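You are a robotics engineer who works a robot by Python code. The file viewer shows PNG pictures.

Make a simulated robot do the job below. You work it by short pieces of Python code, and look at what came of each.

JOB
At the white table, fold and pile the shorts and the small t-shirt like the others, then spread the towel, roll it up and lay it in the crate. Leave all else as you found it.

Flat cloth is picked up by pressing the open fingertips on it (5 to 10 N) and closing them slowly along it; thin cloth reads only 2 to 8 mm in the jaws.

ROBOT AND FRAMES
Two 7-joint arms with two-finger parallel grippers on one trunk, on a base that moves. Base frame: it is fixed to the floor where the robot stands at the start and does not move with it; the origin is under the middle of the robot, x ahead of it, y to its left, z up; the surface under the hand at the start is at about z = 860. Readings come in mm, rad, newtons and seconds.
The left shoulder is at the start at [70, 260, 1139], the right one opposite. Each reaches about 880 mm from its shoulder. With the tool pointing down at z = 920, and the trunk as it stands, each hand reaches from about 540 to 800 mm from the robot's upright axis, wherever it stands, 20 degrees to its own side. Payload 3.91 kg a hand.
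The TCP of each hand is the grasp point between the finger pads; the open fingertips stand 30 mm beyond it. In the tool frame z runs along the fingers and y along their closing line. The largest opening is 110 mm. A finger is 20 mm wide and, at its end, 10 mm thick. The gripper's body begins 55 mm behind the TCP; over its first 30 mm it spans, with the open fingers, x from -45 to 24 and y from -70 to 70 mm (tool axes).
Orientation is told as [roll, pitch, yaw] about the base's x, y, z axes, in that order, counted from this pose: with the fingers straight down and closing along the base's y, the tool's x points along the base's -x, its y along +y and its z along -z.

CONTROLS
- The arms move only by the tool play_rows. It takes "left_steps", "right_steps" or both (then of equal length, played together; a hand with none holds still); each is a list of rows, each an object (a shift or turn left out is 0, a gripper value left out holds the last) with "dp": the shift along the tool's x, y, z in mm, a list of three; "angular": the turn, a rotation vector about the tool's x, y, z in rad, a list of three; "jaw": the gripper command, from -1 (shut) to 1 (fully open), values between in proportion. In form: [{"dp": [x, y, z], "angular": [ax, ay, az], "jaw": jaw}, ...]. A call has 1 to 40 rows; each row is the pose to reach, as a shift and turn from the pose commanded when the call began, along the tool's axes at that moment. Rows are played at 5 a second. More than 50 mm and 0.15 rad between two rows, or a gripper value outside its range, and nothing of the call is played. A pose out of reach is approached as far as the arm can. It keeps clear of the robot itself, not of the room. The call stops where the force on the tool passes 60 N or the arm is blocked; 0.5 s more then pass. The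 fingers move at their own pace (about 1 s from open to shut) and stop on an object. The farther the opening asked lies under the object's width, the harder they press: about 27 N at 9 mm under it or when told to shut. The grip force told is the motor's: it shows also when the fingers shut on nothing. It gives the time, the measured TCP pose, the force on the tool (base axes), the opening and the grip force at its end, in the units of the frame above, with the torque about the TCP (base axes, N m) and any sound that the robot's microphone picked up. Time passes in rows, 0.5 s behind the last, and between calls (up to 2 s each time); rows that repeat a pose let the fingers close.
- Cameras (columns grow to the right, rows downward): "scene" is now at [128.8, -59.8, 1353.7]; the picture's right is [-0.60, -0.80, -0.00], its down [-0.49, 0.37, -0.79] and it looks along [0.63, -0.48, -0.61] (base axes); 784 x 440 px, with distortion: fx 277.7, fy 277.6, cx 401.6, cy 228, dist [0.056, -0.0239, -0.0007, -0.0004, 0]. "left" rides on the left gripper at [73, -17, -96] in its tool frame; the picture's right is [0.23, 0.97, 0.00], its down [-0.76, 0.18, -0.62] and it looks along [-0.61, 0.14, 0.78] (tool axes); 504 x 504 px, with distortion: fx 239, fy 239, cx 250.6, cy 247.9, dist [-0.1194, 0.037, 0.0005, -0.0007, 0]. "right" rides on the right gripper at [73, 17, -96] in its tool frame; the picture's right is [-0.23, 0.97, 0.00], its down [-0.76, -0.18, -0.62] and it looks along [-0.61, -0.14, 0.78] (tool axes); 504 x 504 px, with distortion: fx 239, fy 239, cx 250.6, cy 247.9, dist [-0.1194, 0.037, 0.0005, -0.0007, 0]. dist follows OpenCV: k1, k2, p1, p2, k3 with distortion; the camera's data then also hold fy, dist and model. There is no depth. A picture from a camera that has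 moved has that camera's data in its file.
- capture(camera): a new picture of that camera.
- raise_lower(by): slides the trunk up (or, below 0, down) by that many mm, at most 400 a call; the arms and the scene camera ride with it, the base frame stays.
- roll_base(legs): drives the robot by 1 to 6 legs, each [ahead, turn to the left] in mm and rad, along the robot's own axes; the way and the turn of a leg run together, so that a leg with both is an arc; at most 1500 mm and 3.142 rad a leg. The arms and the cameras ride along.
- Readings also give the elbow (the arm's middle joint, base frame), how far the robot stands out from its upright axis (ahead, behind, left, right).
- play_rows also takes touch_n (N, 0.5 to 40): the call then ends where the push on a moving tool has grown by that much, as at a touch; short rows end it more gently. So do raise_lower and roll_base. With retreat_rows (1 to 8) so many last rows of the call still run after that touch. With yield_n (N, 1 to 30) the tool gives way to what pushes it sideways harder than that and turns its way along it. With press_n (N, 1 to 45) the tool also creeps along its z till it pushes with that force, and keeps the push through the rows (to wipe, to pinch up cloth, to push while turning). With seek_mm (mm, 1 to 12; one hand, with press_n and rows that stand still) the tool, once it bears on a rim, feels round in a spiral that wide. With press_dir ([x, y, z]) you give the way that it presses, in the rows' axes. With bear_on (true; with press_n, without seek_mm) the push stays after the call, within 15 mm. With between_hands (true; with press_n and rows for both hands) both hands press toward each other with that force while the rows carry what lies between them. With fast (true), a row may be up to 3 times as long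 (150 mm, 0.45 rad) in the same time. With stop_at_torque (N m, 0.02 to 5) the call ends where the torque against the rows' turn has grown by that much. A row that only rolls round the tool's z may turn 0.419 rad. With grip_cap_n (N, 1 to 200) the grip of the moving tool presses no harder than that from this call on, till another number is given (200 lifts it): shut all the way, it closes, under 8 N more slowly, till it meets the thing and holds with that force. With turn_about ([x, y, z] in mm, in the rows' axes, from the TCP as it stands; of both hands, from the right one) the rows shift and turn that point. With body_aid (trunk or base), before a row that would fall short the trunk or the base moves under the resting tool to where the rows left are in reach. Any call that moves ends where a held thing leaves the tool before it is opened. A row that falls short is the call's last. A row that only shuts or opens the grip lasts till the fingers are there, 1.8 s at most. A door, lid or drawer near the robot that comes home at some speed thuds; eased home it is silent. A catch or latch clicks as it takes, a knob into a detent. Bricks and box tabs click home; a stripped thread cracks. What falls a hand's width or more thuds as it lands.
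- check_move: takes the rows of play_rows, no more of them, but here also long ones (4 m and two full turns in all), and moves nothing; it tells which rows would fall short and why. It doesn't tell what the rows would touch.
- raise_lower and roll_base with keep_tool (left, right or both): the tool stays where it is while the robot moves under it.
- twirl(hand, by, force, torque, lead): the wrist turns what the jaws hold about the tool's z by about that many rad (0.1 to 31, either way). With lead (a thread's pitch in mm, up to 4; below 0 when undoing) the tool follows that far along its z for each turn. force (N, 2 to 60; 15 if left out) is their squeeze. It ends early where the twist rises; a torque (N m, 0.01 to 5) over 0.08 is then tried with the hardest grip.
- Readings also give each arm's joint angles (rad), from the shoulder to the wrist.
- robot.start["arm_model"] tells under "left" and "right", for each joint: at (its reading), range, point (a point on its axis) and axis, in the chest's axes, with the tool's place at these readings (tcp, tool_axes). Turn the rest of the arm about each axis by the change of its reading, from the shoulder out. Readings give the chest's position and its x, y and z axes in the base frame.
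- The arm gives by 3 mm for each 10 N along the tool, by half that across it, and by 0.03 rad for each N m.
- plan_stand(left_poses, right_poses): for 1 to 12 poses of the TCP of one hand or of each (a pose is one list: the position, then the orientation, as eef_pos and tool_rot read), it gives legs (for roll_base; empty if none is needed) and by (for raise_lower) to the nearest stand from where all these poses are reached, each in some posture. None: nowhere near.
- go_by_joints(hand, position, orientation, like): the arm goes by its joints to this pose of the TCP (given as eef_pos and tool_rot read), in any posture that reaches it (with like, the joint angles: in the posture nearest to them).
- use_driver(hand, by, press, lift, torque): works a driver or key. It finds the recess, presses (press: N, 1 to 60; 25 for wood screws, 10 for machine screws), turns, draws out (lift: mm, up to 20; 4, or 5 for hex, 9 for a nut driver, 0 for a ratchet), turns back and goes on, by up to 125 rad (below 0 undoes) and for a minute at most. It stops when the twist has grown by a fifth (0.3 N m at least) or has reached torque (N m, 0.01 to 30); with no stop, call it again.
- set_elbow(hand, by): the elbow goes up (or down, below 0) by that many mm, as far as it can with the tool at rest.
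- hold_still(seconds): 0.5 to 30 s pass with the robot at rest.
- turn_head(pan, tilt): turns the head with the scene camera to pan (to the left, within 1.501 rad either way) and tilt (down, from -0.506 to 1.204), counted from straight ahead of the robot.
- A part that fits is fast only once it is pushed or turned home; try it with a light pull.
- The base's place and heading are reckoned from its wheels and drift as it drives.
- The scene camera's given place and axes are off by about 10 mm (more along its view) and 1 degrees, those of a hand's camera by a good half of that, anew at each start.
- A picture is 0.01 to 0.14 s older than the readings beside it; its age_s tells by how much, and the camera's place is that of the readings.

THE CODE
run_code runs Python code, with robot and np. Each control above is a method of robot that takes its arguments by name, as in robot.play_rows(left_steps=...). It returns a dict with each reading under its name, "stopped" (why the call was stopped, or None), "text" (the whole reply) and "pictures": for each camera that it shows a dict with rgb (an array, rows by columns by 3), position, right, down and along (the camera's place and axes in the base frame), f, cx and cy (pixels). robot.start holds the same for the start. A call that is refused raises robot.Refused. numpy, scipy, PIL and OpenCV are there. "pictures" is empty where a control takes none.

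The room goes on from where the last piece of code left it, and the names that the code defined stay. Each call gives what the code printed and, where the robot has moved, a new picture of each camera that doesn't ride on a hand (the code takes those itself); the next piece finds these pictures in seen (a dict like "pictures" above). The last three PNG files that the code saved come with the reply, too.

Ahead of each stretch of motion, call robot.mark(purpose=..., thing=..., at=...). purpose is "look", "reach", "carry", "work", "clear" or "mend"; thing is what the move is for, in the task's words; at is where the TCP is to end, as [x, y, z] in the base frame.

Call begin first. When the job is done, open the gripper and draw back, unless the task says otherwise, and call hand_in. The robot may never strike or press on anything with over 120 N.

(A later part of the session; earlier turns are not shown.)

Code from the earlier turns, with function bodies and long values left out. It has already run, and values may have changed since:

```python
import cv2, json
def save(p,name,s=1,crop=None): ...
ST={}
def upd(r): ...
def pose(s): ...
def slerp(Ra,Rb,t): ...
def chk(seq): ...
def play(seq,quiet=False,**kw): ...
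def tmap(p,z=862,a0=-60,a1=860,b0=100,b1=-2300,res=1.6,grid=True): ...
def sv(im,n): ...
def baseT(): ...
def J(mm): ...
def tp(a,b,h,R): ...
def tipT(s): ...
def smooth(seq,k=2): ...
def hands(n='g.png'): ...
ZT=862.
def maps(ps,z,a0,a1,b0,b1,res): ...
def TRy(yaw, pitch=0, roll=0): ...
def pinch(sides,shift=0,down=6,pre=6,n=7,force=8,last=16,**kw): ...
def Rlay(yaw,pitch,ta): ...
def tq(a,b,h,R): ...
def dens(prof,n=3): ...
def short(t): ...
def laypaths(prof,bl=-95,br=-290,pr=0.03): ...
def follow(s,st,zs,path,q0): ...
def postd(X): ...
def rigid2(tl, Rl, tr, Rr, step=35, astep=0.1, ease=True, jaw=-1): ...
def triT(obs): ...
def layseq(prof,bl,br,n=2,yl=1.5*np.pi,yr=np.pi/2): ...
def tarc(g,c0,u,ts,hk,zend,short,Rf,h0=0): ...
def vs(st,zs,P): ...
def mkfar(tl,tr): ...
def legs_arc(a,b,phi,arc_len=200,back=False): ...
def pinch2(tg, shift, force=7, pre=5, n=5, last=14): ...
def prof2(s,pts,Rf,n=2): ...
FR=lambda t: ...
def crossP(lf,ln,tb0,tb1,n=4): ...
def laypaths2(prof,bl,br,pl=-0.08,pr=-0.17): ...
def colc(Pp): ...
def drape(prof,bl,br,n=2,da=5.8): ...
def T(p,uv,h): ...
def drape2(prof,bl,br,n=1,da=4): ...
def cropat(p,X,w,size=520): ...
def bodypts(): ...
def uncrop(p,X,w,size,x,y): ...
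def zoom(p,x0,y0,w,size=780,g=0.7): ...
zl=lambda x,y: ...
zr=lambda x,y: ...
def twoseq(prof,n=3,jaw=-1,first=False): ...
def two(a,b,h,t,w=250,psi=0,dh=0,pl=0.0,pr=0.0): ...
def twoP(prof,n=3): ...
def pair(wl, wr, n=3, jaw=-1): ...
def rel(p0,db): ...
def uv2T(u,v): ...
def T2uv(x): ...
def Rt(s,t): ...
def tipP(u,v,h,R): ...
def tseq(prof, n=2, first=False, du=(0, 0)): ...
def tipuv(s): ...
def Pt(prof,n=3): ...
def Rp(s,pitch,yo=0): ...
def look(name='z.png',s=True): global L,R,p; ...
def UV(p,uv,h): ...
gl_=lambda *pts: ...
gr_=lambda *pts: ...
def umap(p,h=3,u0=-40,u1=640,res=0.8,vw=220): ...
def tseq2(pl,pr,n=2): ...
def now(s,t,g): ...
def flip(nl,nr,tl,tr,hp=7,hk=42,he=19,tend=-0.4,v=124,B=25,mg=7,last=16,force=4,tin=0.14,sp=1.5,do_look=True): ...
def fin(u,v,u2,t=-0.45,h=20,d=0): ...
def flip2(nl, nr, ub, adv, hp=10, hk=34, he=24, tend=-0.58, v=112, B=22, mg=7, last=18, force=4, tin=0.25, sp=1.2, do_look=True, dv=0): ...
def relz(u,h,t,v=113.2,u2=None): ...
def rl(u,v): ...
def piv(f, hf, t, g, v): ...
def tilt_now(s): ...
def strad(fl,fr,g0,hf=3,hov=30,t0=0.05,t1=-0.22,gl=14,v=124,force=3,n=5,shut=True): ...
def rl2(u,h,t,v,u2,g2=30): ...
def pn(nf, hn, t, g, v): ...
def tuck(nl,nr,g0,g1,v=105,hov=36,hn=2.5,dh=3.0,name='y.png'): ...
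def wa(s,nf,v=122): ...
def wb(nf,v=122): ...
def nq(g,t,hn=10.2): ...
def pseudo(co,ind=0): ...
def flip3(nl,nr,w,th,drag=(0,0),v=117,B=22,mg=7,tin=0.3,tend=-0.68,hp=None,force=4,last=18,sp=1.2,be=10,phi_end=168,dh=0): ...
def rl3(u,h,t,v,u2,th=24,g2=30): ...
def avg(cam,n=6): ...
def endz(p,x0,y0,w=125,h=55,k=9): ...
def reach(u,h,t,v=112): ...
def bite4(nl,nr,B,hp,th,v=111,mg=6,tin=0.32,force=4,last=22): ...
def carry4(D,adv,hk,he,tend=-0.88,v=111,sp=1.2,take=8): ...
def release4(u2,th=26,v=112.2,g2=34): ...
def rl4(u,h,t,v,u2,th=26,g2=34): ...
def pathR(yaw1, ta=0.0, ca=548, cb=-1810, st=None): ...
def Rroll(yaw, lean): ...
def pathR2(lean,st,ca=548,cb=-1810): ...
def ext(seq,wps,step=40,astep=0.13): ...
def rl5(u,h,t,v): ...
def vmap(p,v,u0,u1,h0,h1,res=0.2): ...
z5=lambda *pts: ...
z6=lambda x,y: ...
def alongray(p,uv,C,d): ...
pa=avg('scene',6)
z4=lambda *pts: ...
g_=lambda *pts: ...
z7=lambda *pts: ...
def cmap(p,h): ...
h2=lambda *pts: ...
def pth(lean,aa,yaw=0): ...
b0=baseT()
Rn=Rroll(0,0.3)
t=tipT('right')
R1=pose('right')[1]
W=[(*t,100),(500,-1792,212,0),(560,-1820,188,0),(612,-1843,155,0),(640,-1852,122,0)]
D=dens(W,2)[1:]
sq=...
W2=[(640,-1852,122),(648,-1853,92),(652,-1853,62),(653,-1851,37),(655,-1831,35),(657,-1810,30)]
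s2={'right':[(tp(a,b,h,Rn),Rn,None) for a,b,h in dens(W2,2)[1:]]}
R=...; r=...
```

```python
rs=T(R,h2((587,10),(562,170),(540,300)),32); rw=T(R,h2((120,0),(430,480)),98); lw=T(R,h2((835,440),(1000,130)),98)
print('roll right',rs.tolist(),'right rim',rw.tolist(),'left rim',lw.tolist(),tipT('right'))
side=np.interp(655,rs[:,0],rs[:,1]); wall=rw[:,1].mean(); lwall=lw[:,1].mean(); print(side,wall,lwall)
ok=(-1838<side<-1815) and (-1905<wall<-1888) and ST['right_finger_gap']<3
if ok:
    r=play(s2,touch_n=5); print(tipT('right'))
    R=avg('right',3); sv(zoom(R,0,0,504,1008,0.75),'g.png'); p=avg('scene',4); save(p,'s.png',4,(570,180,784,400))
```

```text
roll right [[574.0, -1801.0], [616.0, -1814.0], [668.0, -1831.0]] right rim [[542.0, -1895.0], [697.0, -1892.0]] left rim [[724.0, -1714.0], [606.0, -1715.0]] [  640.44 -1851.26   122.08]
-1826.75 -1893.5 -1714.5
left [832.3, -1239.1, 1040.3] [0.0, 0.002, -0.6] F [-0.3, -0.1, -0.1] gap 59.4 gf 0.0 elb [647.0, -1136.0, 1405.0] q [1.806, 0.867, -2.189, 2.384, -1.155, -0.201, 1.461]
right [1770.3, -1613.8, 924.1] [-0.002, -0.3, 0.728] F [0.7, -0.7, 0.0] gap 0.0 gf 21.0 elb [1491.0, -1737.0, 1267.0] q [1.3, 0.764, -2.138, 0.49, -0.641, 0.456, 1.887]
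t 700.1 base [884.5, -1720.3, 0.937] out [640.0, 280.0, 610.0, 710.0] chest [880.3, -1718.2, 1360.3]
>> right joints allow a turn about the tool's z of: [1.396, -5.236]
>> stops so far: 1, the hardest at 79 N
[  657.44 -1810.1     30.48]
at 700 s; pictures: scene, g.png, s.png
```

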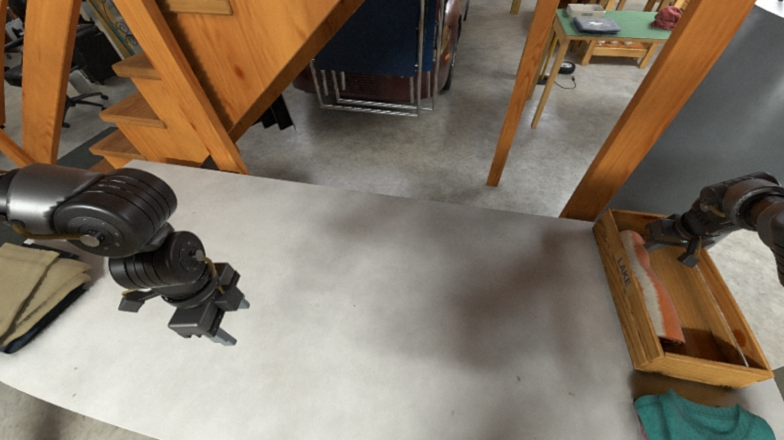

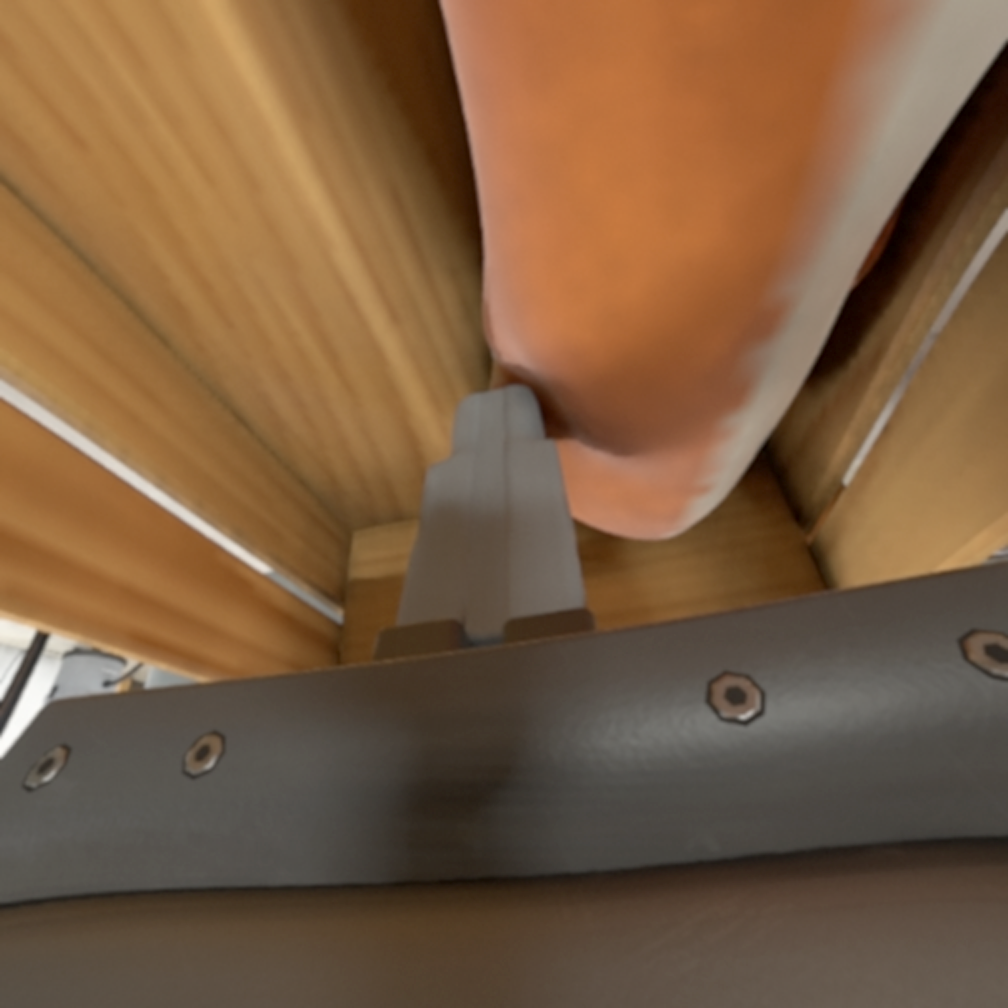

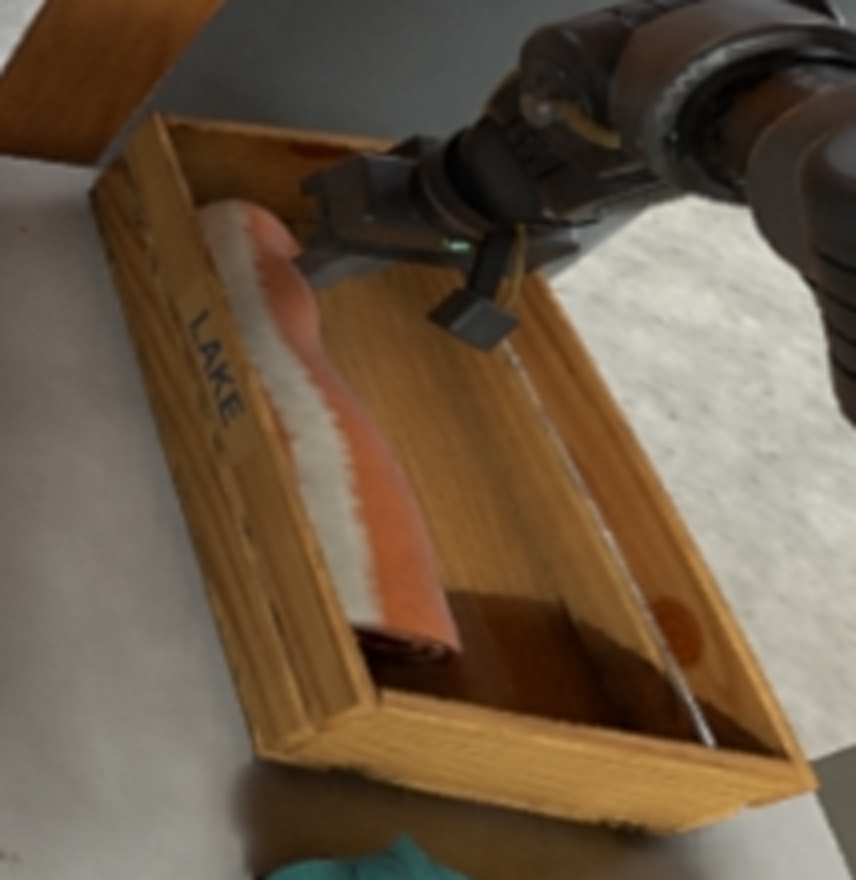

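```python
W=[(657,-1810,30,0),(654,-1826,40,0),(648,-1834,62,0),(636,-1832,96,0),(606,-1822,140,0),(556,-1802,184,30),(498,-1785,216,80),(440,-1772,232,105)]
D=dens(W,2)[1:]; Re=Rroll(0,0.1)
sq=smooth({'right':[(tp(a,b,h,slerp(Rn,Re,(i+1)/len(D))),slerp(Rn,Re,(i+1)/len(D)),J(g)) for i,(a,b,h,g) in enumerate(D)]},1)
if 'every row' in chk(sq)['text']:
    robot.mark(purpose='clear',thing='rolled towel',at=list(sq['right'][-1][0]))
    r=play(sq); R=avg('right',4); sv(zoom(R,0,0,504,1008,0.75),'g.png'); p=avg('scene',5); save(p,'s.png',4,(570,180,784,400))
    sv(np.hstack([cmap(R,38),cmap(p,50)]),'m.png')
```

```text
check(14 rows): every row is in reach
left [832.0, -1239.5, 1040.6] [0.0, 0.002, -0.6] F [-0.3, -0.1, -0.2] gap 59.4 gf 0.1 elb [647.0, -1136.0, 1405.0] q [1.808, 0.867, -2.189, 2.384, -1.155, -0.199, 1.461]
right [1587.2, -1726.9, 1125.2] [0.002, -0.105, 0.729] F [0.4, -0.5, -0.7] gap 104.9 gf 0.0 elb [1480.0, -1963.0, 1393.0] q [2.103, 1.395, -2.096, 1.813, -1.463, 0.028, 2.178]
t 703.4 base [884.5, -1720.3, 0.937] out [450.0, 280.0, 610.0, 700.0] chest [879.9, -1718.7, 1359.8]
>> right joints allow a turn about the tool's z of: [0.698, -5.061]
>> stops so far: 1, the hardest at 79 N
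at 703 s; pictures: scene, g.png, s.png, m.png
```

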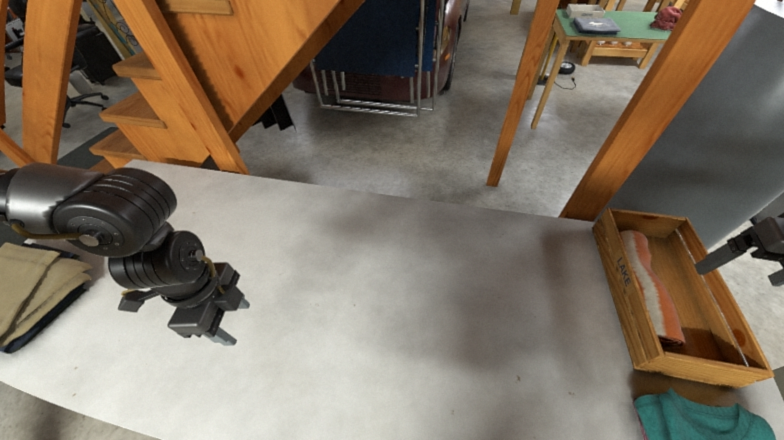

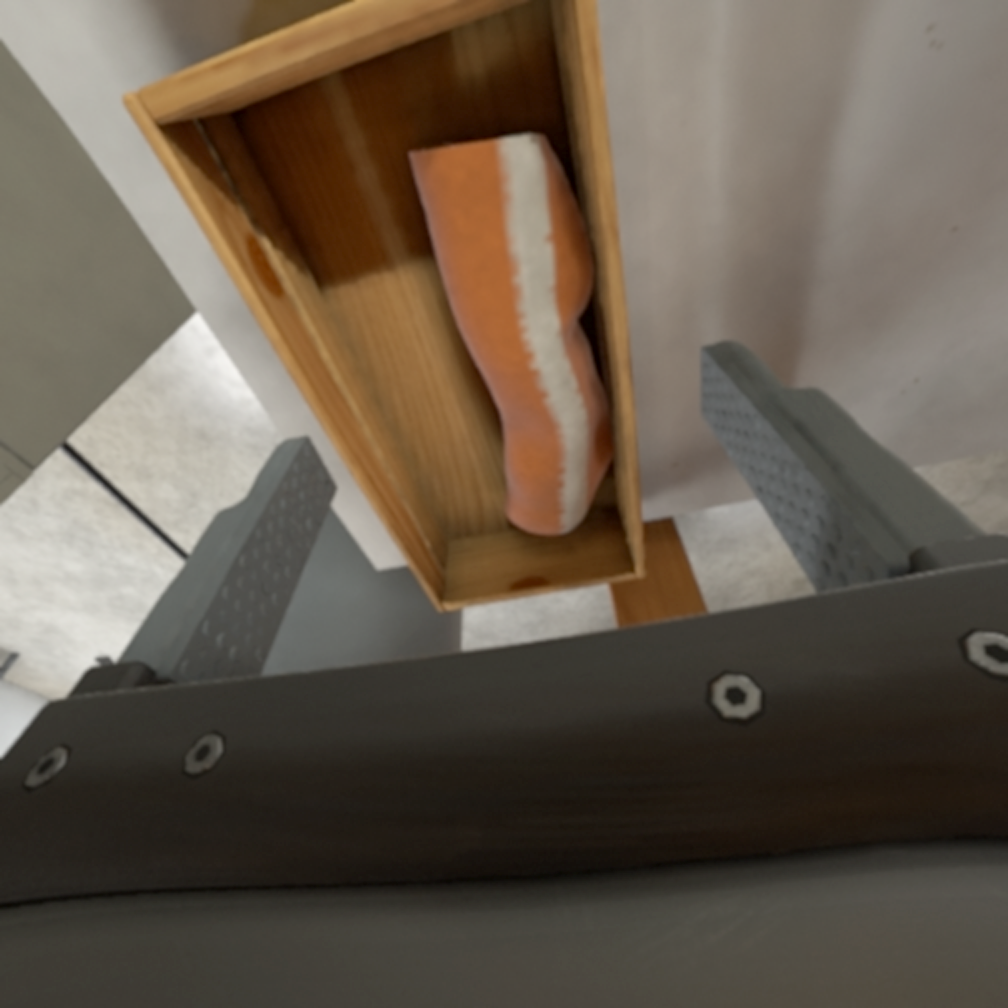

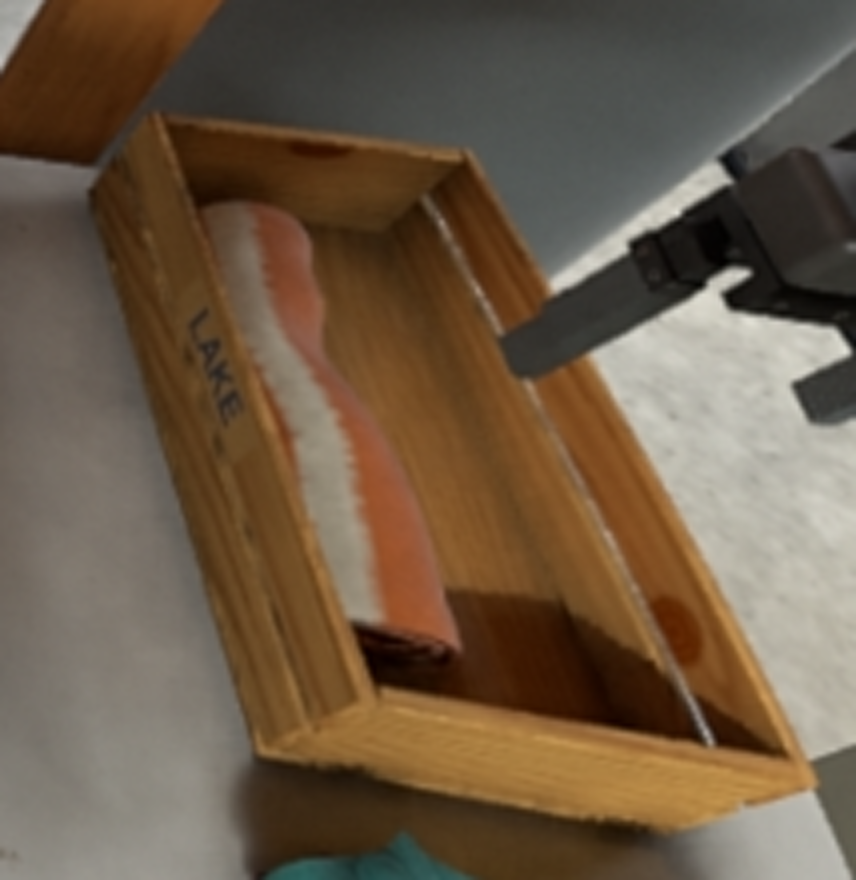

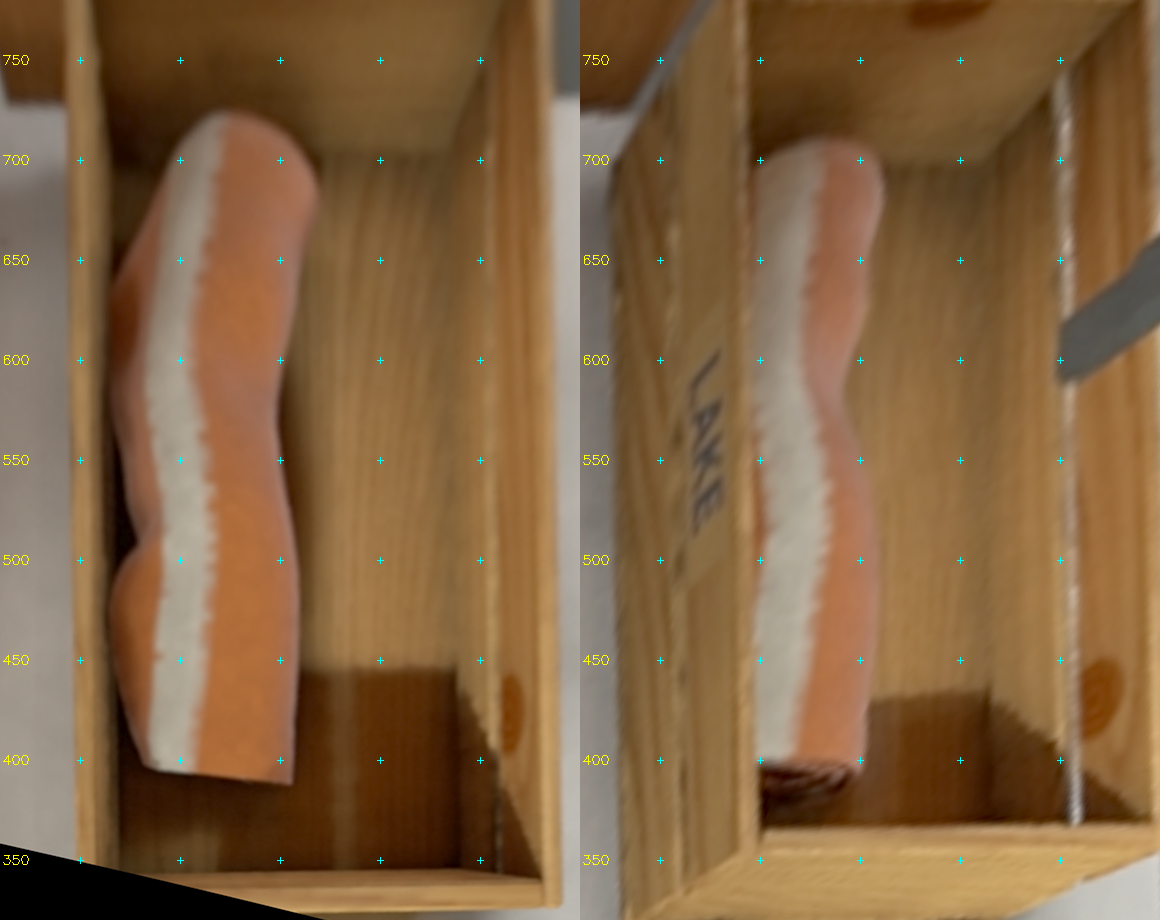

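```python
p=avg('scene',5)
a=cv2.resize(p['rgb'][220:380,0:160],(640,640),interpolation=cv2.INTER_CUBIC)
b=cv2.resize(pa['rgb'][270:430,560:744],(736,640),interpolation=cv2.INTER_CUBIC)
sv(np.hstack([a,b]),'s.png')
sv(tmap(p,ZT+45,-20,420,-1620,-2020,0.6),'m.png'); sv(tmap(pa,ZT+45,-20,420,-1620,-2020,0.6),'y.png')
print(tipT('left'),tipT('right'),ST['left_finger_gap'],ST['right_finger_gap'])
```

```text
[ 196.33 -906.67  148.58] [  439.75 -1772.78   232.32] 59.4 104.9
at 703 s; pictures: s.png, m.png, y.png
```

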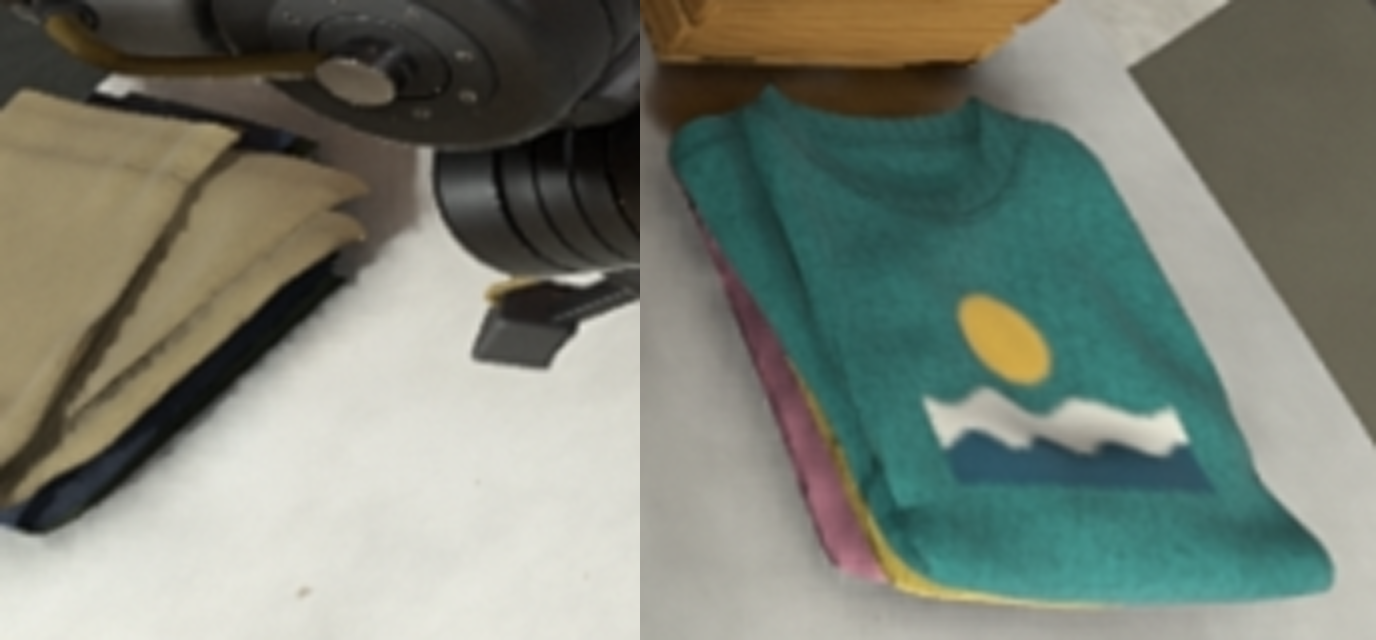

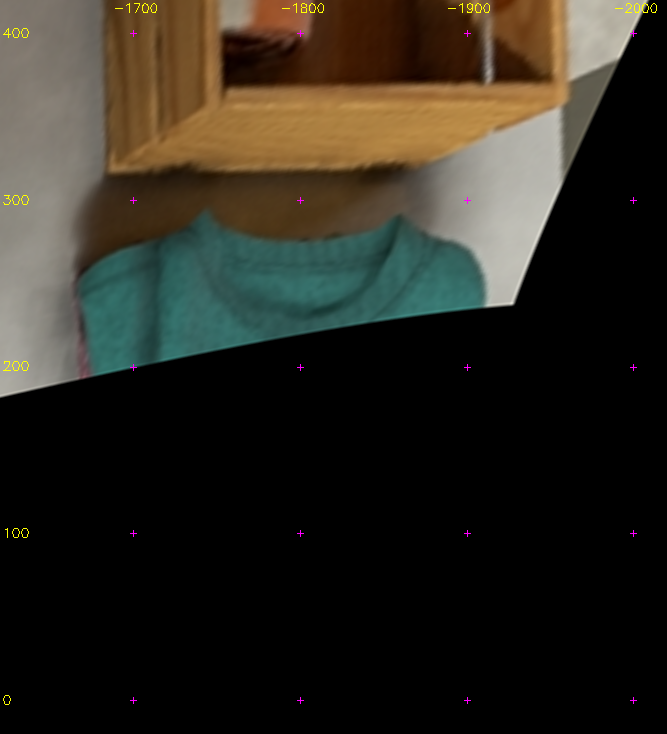

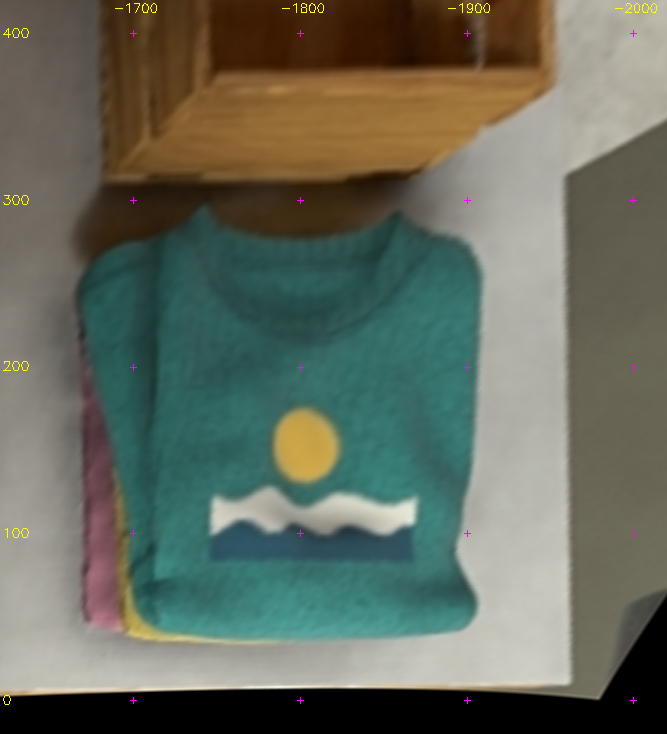

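Request:
hand_in()

```text
Handed in.
```

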